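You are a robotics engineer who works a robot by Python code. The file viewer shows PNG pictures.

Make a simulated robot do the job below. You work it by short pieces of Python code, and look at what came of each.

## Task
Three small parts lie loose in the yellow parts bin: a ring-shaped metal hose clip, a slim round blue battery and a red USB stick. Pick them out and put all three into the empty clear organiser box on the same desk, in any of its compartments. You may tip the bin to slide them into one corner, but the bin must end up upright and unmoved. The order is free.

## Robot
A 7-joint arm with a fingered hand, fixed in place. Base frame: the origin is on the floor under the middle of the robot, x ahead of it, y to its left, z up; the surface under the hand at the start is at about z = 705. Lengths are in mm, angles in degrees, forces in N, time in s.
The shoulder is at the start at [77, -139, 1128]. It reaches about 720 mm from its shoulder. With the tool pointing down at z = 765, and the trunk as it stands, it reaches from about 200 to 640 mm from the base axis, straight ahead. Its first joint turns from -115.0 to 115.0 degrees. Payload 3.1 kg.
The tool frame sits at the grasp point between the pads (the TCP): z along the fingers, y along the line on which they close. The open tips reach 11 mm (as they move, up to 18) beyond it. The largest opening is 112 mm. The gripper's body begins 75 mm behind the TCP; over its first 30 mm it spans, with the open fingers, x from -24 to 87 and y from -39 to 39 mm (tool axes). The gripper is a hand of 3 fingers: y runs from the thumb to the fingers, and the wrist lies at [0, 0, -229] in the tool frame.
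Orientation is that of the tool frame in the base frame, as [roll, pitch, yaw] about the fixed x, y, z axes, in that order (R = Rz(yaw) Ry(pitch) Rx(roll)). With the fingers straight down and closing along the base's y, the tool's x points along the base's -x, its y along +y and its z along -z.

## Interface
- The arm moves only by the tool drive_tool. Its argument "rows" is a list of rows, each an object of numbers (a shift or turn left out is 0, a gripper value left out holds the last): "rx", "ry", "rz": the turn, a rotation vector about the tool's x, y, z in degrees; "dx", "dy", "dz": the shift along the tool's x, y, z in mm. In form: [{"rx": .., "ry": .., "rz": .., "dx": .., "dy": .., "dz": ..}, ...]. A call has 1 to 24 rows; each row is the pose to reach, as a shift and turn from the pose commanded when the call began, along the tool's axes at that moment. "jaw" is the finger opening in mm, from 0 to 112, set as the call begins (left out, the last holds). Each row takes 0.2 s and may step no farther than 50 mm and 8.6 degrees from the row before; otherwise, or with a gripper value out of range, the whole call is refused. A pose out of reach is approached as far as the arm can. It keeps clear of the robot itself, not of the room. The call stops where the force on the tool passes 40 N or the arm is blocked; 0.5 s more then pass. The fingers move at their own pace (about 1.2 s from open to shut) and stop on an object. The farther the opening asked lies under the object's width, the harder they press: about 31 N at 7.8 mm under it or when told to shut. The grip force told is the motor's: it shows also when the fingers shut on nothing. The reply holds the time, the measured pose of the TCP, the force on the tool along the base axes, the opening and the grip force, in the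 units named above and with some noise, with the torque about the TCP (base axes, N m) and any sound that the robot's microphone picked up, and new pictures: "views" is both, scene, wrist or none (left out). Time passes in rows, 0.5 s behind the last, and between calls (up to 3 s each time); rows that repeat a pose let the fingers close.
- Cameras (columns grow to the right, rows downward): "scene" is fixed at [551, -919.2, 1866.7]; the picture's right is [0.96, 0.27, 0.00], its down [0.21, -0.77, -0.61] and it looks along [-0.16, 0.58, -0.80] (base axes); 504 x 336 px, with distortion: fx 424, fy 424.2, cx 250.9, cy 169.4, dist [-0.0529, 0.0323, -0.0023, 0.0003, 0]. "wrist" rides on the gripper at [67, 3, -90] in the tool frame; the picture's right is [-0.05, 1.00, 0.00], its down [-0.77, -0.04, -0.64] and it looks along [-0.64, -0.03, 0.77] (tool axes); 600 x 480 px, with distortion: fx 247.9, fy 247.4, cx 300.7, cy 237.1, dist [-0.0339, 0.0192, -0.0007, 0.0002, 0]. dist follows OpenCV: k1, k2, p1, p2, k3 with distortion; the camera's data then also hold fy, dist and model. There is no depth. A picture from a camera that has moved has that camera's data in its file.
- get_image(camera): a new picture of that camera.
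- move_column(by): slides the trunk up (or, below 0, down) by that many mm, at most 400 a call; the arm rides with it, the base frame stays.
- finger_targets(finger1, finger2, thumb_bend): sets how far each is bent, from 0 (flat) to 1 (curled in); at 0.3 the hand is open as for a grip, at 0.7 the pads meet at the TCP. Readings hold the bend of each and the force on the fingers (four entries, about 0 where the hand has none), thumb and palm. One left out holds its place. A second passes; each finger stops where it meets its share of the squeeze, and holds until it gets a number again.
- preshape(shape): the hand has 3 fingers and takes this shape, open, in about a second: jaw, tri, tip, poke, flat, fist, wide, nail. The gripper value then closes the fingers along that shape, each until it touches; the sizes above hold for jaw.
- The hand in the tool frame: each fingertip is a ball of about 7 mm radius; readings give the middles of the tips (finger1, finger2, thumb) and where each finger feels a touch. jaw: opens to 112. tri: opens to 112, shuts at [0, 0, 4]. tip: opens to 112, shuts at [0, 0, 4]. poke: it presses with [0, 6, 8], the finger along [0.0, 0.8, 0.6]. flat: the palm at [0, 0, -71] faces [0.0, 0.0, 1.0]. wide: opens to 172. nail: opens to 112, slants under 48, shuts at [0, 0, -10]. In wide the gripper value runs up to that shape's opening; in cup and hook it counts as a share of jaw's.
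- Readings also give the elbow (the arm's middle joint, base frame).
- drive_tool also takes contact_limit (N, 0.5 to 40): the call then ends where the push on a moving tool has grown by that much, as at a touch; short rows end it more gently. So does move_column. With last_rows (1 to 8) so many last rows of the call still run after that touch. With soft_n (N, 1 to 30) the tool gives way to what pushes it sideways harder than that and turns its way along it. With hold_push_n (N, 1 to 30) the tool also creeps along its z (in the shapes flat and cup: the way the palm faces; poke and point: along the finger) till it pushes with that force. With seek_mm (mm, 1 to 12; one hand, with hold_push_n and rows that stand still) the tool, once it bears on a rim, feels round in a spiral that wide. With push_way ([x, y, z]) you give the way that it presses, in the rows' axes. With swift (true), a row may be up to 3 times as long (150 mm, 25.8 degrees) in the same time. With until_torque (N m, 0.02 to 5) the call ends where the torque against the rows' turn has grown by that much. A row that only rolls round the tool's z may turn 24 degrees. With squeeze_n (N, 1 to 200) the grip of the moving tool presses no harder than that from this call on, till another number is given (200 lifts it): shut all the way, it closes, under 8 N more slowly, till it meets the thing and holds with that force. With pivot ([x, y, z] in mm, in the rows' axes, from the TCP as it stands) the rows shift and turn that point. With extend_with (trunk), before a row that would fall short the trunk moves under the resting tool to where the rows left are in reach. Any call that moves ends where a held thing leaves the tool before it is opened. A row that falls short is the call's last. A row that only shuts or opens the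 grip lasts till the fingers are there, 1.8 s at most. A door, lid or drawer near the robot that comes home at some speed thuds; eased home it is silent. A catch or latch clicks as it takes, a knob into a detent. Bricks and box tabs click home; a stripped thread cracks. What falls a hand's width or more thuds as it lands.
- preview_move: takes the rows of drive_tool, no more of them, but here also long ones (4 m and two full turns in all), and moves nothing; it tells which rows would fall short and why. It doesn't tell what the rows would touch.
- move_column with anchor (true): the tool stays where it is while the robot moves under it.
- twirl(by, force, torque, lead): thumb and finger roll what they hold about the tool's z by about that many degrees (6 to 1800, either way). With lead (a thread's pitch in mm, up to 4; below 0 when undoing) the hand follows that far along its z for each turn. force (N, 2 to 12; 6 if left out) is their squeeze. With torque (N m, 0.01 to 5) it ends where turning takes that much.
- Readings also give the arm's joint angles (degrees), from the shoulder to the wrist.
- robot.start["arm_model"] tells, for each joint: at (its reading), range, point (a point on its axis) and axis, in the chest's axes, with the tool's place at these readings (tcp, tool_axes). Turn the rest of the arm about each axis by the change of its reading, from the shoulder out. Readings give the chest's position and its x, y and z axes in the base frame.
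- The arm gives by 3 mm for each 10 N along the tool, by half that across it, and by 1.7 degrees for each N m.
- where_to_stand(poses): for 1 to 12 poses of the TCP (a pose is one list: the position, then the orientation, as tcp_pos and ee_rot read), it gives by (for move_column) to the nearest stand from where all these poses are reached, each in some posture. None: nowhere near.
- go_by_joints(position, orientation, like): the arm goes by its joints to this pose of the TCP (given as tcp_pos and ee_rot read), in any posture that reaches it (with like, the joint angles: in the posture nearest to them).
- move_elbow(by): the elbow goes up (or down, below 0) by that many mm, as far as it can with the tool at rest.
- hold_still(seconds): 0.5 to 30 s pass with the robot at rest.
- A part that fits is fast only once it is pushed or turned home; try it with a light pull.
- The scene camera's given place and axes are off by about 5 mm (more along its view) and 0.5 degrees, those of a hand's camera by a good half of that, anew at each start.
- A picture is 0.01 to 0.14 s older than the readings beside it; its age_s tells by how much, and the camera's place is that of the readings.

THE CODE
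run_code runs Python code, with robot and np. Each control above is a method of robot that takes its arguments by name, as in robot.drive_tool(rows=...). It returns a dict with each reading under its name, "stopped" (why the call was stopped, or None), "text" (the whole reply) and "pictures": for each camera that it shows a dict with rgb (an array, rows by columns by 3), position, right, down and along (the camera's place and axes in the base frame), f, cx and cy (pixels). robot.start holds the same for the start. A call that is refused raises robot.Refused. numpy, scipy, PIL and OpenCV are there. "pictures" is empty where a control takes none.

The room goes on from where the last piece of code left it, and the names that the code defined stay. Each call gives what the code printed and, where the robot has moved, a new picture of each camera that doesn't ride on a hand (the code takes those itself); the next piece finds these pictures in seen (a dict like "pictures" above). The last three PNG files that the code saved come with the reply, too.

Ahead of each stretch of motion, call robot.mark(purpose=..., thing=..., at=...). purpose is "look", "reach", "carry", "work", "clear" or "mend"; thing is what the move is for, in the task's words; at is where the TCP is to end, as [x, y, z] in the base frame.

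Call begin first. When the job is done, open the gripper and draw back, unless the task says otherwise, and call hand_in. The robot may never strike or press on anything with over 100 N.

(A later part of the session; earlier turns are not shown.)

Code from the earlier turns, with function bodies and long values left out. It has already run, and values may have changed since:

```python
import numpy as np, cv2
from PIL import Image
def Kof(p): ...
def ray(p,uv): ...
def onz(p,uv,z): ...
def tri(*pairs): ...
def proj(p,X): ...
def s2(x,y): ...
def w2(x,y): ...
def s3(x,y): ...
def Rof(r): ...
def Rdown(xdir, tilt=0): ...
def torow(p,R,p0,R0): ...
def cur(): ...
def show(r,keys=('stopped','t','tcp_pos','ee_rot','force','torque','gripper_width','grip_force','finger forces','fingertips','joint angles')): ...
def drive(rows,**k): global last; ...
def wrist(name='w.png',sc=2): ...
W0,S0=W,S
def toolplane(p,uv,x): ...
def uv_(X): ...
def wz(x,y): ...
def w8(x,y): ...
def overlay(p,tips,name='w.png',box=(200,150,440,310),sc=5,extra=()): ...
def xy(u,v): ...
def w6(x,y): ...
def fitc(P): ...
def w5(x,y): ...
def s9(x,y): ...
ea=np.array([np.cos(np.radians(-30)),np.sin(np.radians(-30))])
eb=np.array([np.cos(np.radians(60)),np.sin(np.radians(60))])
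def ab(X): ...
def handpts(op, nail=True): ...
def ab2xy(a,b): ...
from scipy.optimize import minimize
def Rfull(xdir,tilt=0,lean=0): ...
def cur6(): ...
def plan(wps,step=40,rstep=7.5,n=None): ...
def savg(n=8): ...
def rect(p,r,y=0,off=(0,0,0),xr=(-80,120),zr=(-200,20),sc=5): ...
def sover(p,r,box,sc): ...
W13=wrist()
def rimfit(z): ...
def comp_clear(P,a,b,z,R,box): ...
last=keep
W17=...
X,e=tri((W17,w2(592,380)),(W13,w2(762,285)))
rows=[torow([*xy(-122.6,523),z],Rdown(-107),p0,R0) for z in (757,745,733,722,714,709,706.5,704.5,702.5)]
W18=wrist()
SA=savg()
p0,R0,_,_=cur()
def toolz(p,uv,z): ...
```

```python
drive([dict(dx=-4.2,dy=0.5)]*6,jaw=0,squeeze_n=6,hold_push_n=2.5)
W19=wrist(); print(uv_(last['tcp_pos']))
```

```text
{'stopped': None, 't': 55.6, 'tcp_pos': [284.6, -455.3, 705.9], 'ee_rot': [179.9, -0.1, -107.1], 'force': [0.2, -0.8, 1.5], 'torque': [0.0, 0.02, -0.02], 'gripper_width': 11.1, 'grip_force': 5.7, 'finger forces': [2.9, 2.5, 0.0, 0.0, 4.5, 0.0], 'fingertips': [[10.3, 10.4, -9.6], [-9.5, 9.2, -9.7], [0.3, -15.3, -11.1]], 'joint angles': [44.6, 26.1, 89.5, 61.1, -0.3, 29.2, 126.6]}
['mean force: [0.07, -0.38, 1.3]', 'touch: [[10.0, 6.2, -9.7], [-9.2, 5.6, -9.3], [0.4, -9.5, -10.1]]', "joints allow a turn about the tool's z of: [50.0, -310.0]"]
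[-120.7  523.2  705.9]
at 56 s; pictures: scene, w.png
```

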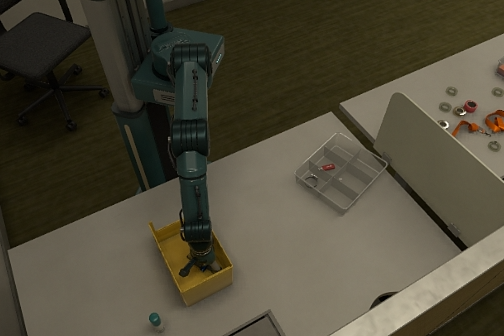

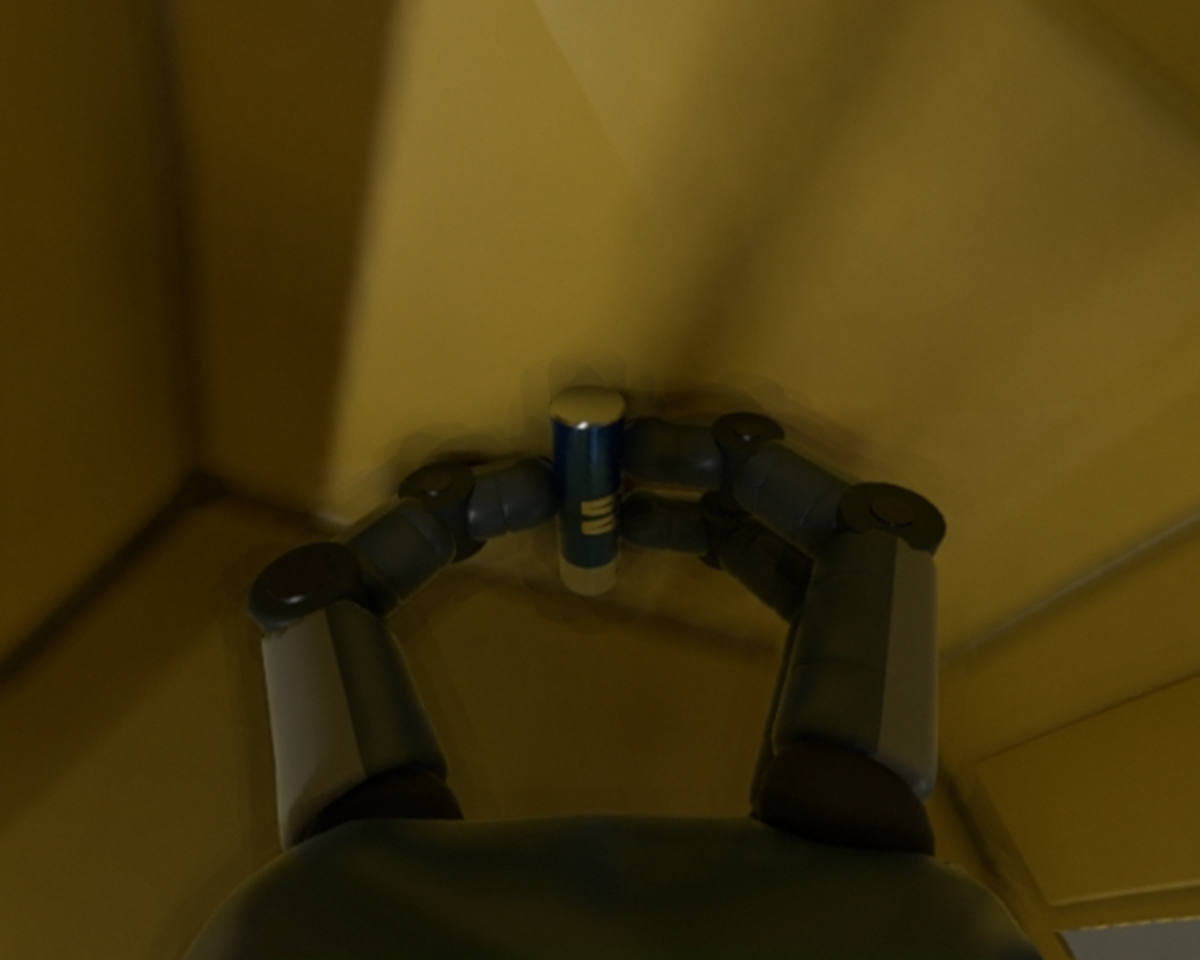

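```python
robot.mark(purpose='carry',thing='blue battery',at=[*ab2xy(597,198),722])
p0,R0,_,_=cur()
lift=[torow([*xy(u,523.2),z],R0,p0,R0) for u,z in ((-121,711),(-122,719),(-122.5,729))]
keep=last; last=dict(last); last['tcp_pos']=[*xy(-122.5,523.2),729]
_,G=plan([[*xy(-123,523.2),800,-107],[*xy(-116,523),856,-106],[*xy(-40,524),878,-102],[555,-200,845,-86],[*ab2xy(597,198),788,-82.5]],step=42)
last=keep
rows=lift+[torow(g[:3],Rfull(*g[3:]),p0,R0) for g in G]
for g in G: print(g.round(),uv_(g[:3]))
pv=robot.preview_move(rows=rows); print(pv['text'])
if 'every row is in reach' in pv['text']:
    drive(rows,squeeze_n=8); W20=wrist(); print(ab(np.array(last['tcp_pos'])))
```

```text
[ 283. -457.  750. -107.    0.   -0.] [-122.8  523.2  750. ]
[ 283. -457.  792. -107.    0.   -0.] [-123.   523.2  792.1]
[ 285. -455.  834. -107.    0.    0.] [-120.7  523.1  834.1]
[ 299. -441.  867. -105.    0.    0.] [-100.1  523.1  866.7]
[ 328. -412.  877. -103.    0.    0.] [-59.3 523.6 876.6]
[ 359. -383.  878. -101.    0.    0.] [-17.3 524.6 877.8]
[ 390. -355.  876.  -98.    0.    0.] [ 24.7 526.5 876.1]
[ 421. -327.  873.  -96.    0.    0.] [ 66.6 528.8 873.2]
[ 452. -299.  869.  -93.    0.    0.] [108.4 531.1 868.9]
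[ 483. -271.  864.  -91.    0.    0.] [150.  533.1 863.5]
[ 513. -242.  857.  -89.    0.    0.] [191.5 534.4 856.9]
[ 543. -213.  849.  -87.    0.    0.] [232.8 534.4 849. ]
[ 570. -184.  837.  -85.    0.    0.] [273.1 532.7 837.4]
[ 593. -156.  816.  -84.    0.    0.] [309.1 529.7 815.8]
[ 609. -136.  797.  -83.    0.    0.] [334.2 526.9 796.9]
[ 616. -127.  788.  -82.    0.    0.] [345.8 525.4 788. ]
every row is in reach
fingertips at the last pose, as now bent (base frame): [[607.0, -137.0, 798.0], [605.0, -117.0, 798.0], [630.0, -124.0, 799.0]]
{'stopped': None, 't': 60.4, 'tcp_pos': [615.1, -126.0, 790.2], 'ee_rot': [-179.8, 0.3, -82.6], 'force': [-0.3, 0.4, -1.3], 'torque': [-0.04, -0.04, -0.03], 'gripper_width': 8.4, 'grip_force': 7.9, 'finger forces': [3.5, 4.2, 0.0, 0.1, 7.6, 0.0], 'fingertips': [[9.9, 10.0, -9.9], [-9.5, 9.2, -9.7], [-0.2, -13.9, -11.1]], 'joint angles': [5.9, 9.5, 81.6, 51.0, 0.4, 47.2, 157.0]}
['touch: [[9.7, 4.7, -9.3], [-9.8, 3.6, -11.6], [0.1, -9.9, -9.8]]', "joints allow a turn about the tool's z of: [20.0, -340.0]"]
[595.7 198.4 790.2]
at 60 s; pictures: scene, w.png
```

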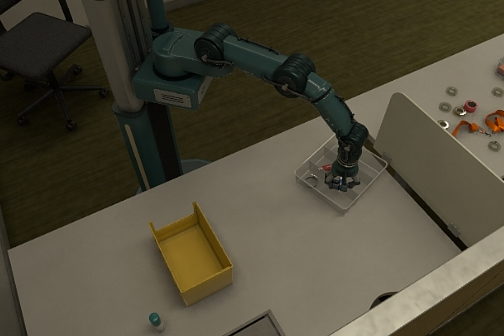

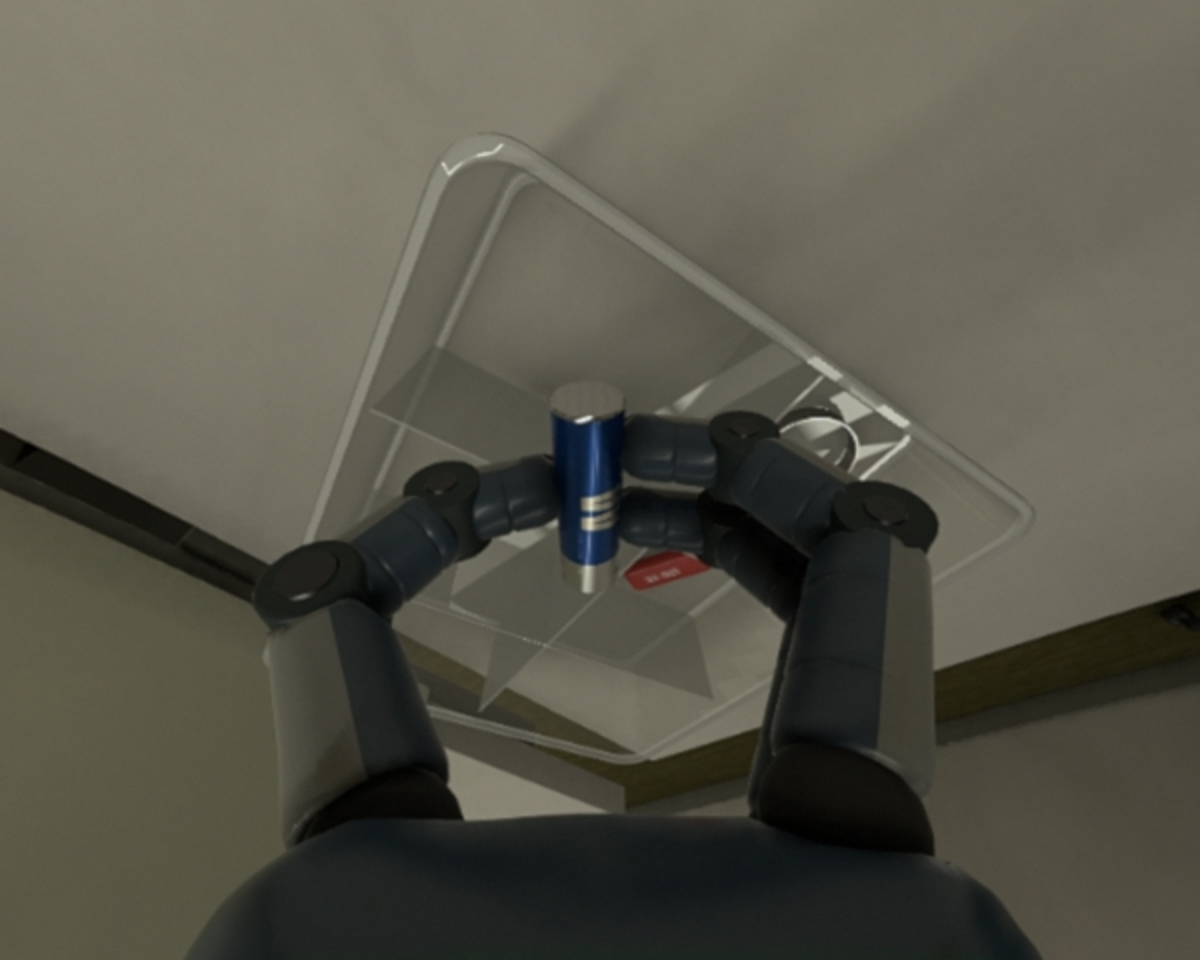

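```python
p0,R0,_,_=cur(); tc=ab(W20['position']-R0.apply([67,3,-90])); print(tc)
print({n:ab(onz(W20,w2(*q),753.7)).tolist() for n,q in {'divR':(372,410),'divN':(826,376),'cross2':(547,645)}.items()})
print('rim inner',[ab(onz(W20,w2(*q),758)).tolist() for q in [(440,195),(380,355),(335,480),(560,190),(700,283),(810,365)]])
print('floor',[ab(onz(W20,w2(*q),707.5)).tolist() for q in [(520,178),(440,345),(765,330)]])
# compartment frame: origin at the dividers' crossing, turned with the box
th=np.radians(2.7); o=np.array([543.9,235.1])
def clear2(P,a,b,z,xd):
    X=Rdown(xd).apply(P[:,:3])+[*ab2xy(a,b),z]
    A0=X[:,:2]@ea-o[0];B0=X[:,:2]@eb-o[1]; A=A0*np.cos(th)+B0*np.sin(th); B=-A0*np.sin(th)+B0*np.cos(th); Z=X[:,2]; k=np.clip((Z-707)/51,0,1)
    d=np.stack([A-1,97+6*k-A,B+73+9*k,-1-B],1); h=np.maximum(Z[:,None]-np.array([754,760,760,754]),0)
    return (np.where(h>0,np.hypot(np.maximum(d,0),h),d).min(1)-P[:,3]).min()
Ha=handpts(10);Ha[:,1]-=3; Hb=handpts(19); Hb[:,1]-=1.5
P=np.vstack([Ha,Hb,[[x,-2,-10,7.3] for x in (-28,0,12)]]); P[:,3]+=0.5
for z in (718,721,724,727):
    r=minimize(lambda q:-clear2(P,q[0],q[1],z,q[2]),[596,197,-82],method='Nelder-Mead'); print(z,r.x.round(1),round(-r.fun,1))
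```

```text
[595.8 198.3 791.1]
{'divR': [646.3, 248.3, 753.7], 'divN': [543.0, 162.5, 753.7], 'cross2': [536.7, 329.6, 753.7]}
rim inner [[651.8, 181.0, 758.0], [649.8, 226.2, 758.0], [647.3, 278.5, 758.0], [630.4, 165.1, 758.0], [591.7, 162.8, 758.0], [552.3, 162.1, 758.0]]
floor [[640.7, 178.5, 707.5], [638.9, 243.8, 707.5], [543.3, 170.2, 707.5]]
718 [597.3 200.7 -85.3] 2.4
721 [594.7 200.5 -85.6] 3.3
724 [597.7 199.8 -85.4] 4.1
727 [595.9 196.7 -91. ] 6.1
at 60 s; pictures: none, as the robot has not moved
```

```python
o=np.array([542.7,239.3])
r=minimize(lambda q:-clear2(P,q[0],q[1],722,-85),[595,203],method='Nelder-Mead'); print(r.x,-r.fun); a,b=r.x
zs=(781,767,753,741,732,726,723)
rows=[torow([*ab2xy(595.7+(a-595.7)*min(1,(i+1)/3),198.4+(b-198.4)*min(1,(i+1)/3)),z],Rdown(-82.6-2.4*min(1,(i+1)/3)),p0,R0) for i,z in enumerate(zs)]
drive(rows,contact_limit=2)
W21=wrist(); print(ab(np.array(last['tcp_pos'])))
```

```text
[594.72323413 204.70724233] 3.4689492708905165
{'stopped': None, 't': 63.6, 'tcp_pos': [617.3, -120.7, 728.0], 'ee_rot': [-179.8, -0.3, -84.9], 'force': [0.3, -0.2, 0.1], 'torque': [-0.02, -0.04, 0.0], 'gripper_width': 8.4, 'grip_force': 8.0, 'finger forces': [3.9, 3.5, 0.1, 0.0, 7.4, 0.1], 'fingertips': [[10.1, 10.1, -10.0], [-9.5, 9.2, -9.7], [0.1, -15.3, -10.3]], 'joint angles': [12.0, 0.3, 106.2, 15.8, -0.2, 57.6, 162.8]}
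['touch: [[11.1, 4.8, -10.3], [-8.9, 3.4, -10.4], [0.4, -9.9, -10.1]]', "out of reach, approached as far as the arm can: row 6 (row 6: the arm can't take that pose from this posture; short by 6.0 mm and 0.0 degrees)", "joints allow a turn about the tool's z of: [10.0, -330.0]"]
[594.9 204.1 728. ]
at 64 s; pictures: scene, w.png
```

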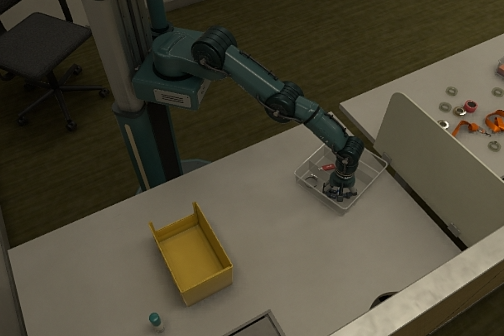

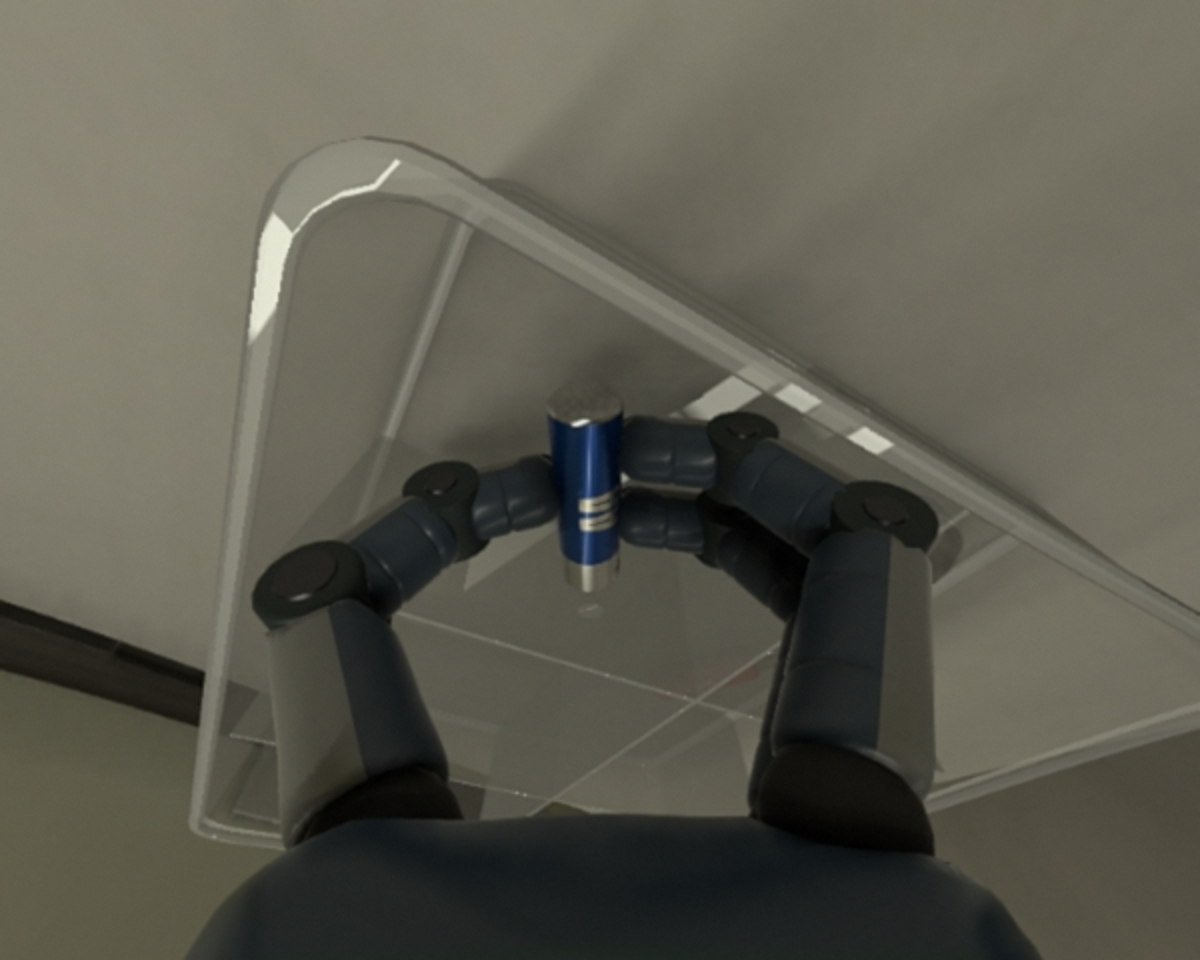

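```python
last=robot.move_column(by=-8,contact_limit=2); show(last); print(ab(np.array(last['tcp_pos'])))
W22=wrist()
```

```text
{'stopped': None, 't': 64.7, 'tcp_pos': [615.3, -122.0, 721.0], 'ee_rot': [-179.8, -0.3, -84.9], 'force': [0.7, -1.0, -0.1], 'torque': [-0.03, 0.05, -0.02], 'gripper_width': 8.4, 'grip_force': 8.2, 'finger forces': [3.8, 3.5, 0.1, 0.0, 7.4, 0.0], 'fingertips': [[10.1, 10.1, -10.0], [-9.5, 9.2, -9.7], [0.1, -15.3, -10.3]], 'joint angles': [12.5, -0.3, 106.0, 16.4, -0.2, 57.3, 162.9]}
['touch: [[10.0, 4.9, -10.2], [-9.5, 4.1, -10.0], [-0.1, -9.8, -9.5]]']
[593.9 202.  721. ]
at 65 s; pictures: scene, w.png
```

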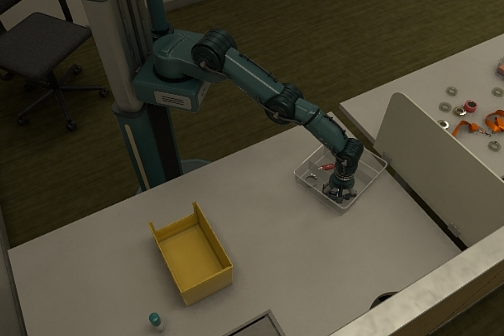

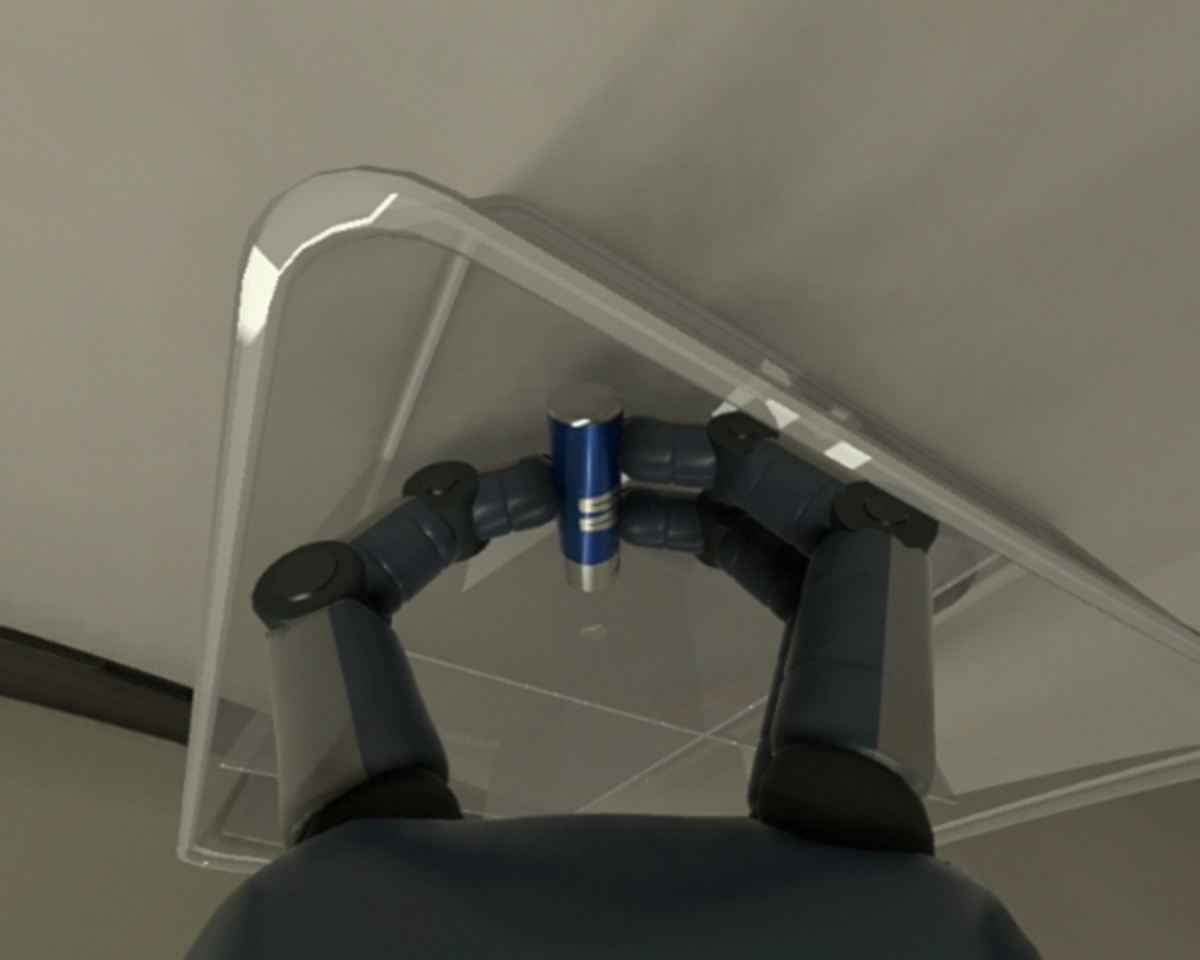

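```python
robot.mark(purpose='clear',thing='blue battery',at=[*ab2xy(590,202),805])
rows,G=plan([[*ab2xy(594,203),765,-85],[*ab2xy(590,202),805,-83]],step=28,rstep=6)
drive([dict(dz=0)]*2+rows,jaw=19)
W23=wrist()
```

```text
{'stopped': None, 't': 67.4, 'tcp_pos': [615.2, -117.5, 803.5], 'ee_rot': [179.8, -0.2, -83.1], 'force': [-0.9, -0.5, 0.2], 'torque': [0.03, 0.02, 0.01], 'gripper_width': 20.5, 'grip_force': 0.0, 'finger forces': [0.0, 0.0, 0.1, 0.0, 0.1, 0.0], 'fingertips': [[10.0, 16.0, -10.2], [-9.7, 16.5, -10.4], [-0.2, -16.7, -10.3]], 'joint angles': [-21.8, 43.5, 94.8, 17.5, -0.2, 67.5, 151.4]}
["joints allow a turn about the tool's z of: [20.0, -320.0]"]
at 67 s; pictures: scene, w.png
```

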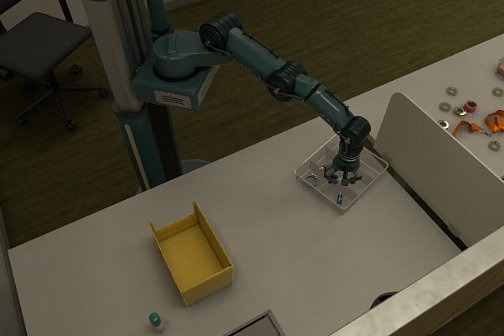

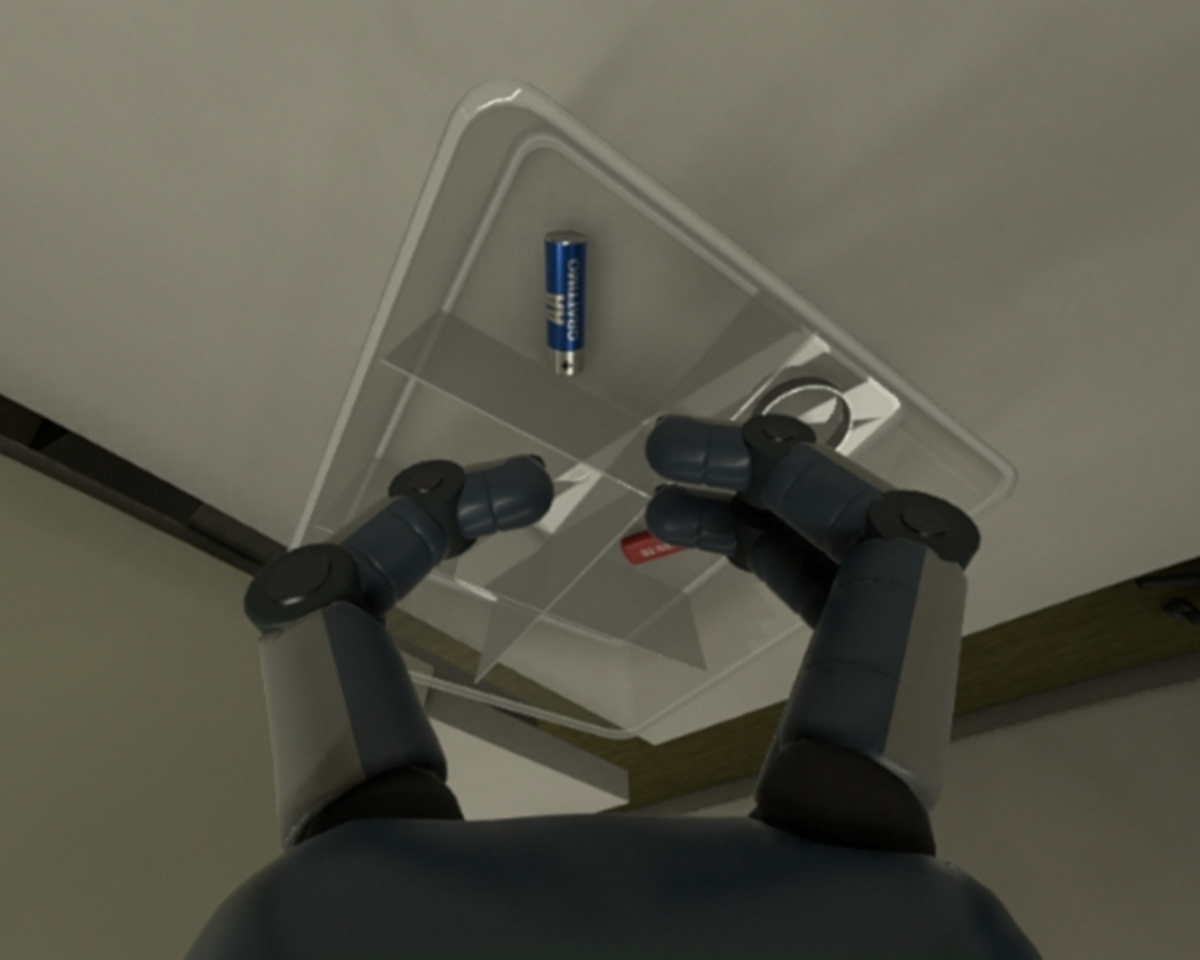

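```python
robot.mark(purpose='clear',thing='organiser box',at=[470,-210,930])
rows,G=plan([[570,-145,865,-83],[470,-210,930,-83]],step=40)
pv=robot.preview_move(rows=rows); print(pv['text'])
if 'every row is in reach' in pv['text']:
    drive(rows,jaw=112)
W24=wrist()
SA=savg()
def crop(p,box,sc): return (np.clip(cv2.resize(np.float32(p['rgb'][box[1]:box[3],box[0]:box[2]]),None,fx=sc,fy=sc,interpolation=cv2.INTER_CUBIC)/255,0,1)**.7*255).astype(np.uint8)
Image.fromarray(np.hstack([crop(S0,(285,120,405,230),6),crop(SA,(285,120,405,230),6)])).save('a.png')
Image.fromarray(np.hstack([crop(S0,(130,190,260,336),5),crop(SA,(130,190,260,336),5)])).save('b.png')
```

```text
every row is in reach
fingertips at the last pose, as now bent (base frame): [[453.0, -223.0, 940.0], [451.0, -203.0, 940.0], [485.0, -209.0, 941.0]]
{'stopped': None, 't': 69.3, 'tcp_pos': [467.3, -211.4, 930.0], 'ee_rot': [179.9, 0.3, -83.1], 'force': [0.5, -1.0, -0.5], 'torque': [0.03, 0.02, -0.05], 'gripper_width': 111.9, 'grip_force': 0.1, 'finger forces': [0.0, 0.0, 0.1, 0.1, 0.0, 0.0], 'fingertips': [[9.8, 62.8, 4.5], [-10.0, 62.5, 5.1], [-0.4, -63.3, 3.9]], 'joint angles': [-57.2, 102.3, 78.0, 19.9, 0.1, 82.3, 128.0]}
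["joints allow a turn about the tool's z of: [40.0, -300.0]"]
at 69 s; pictures: scene, w.png, a.png, b.png
```

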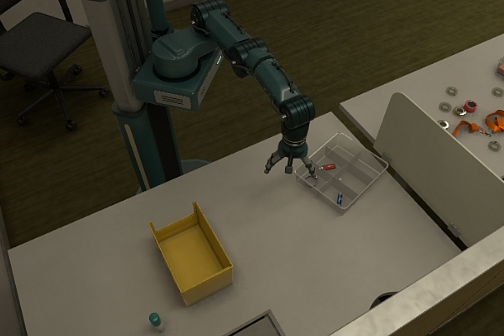

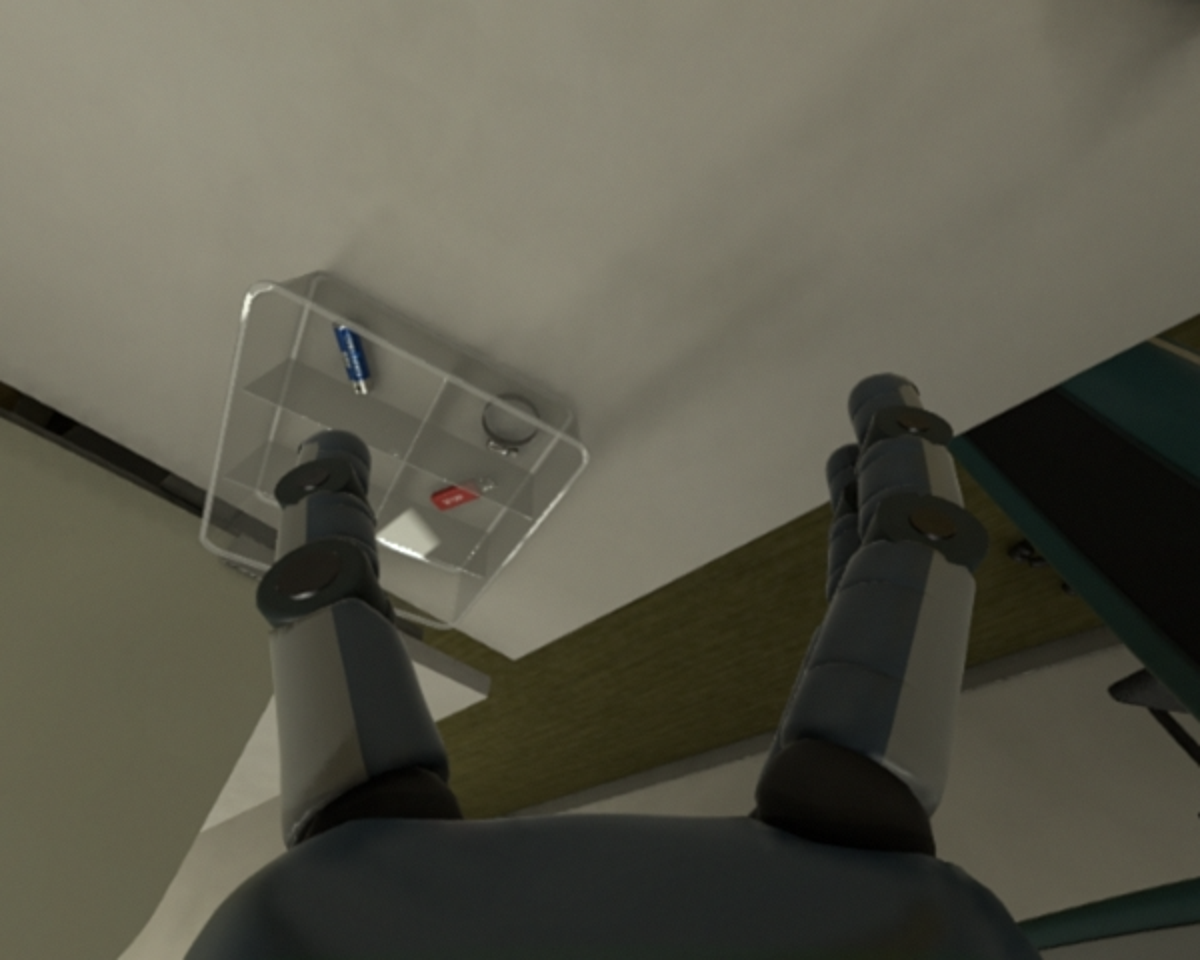

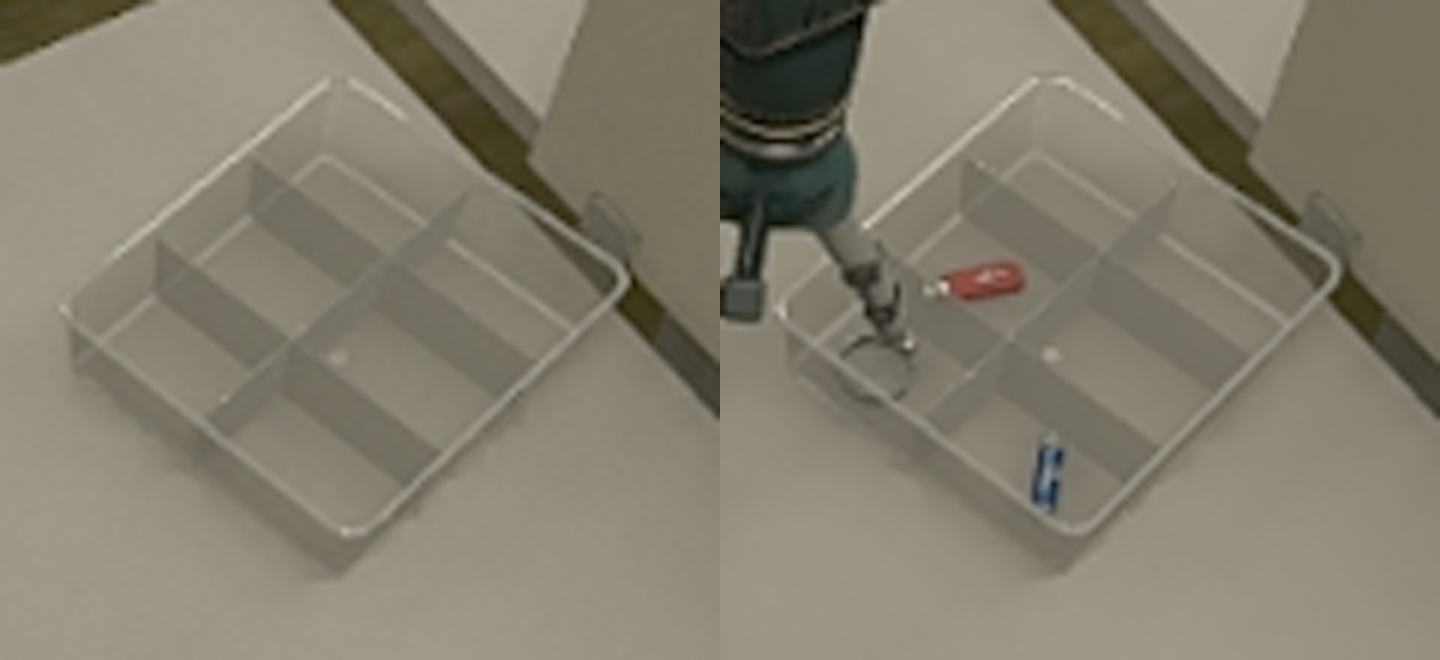

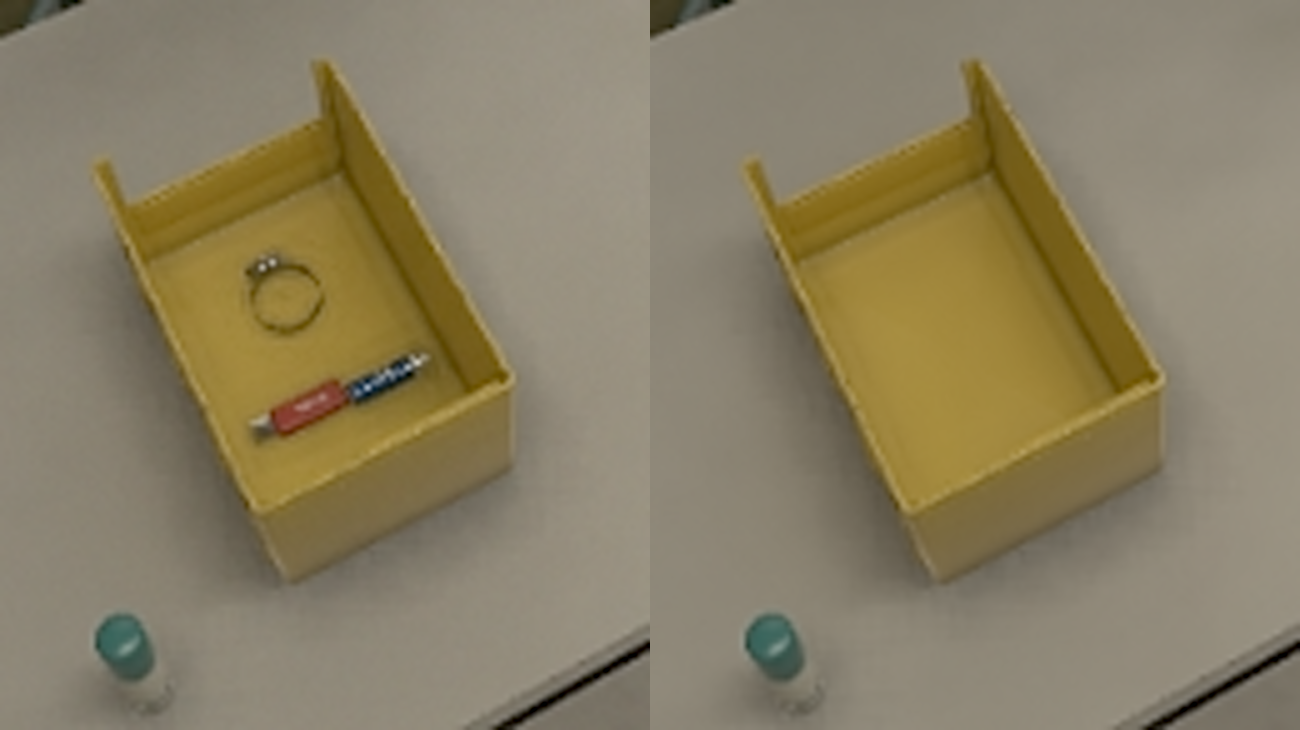

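Request:
hand_in()

```text
Handed in.
```

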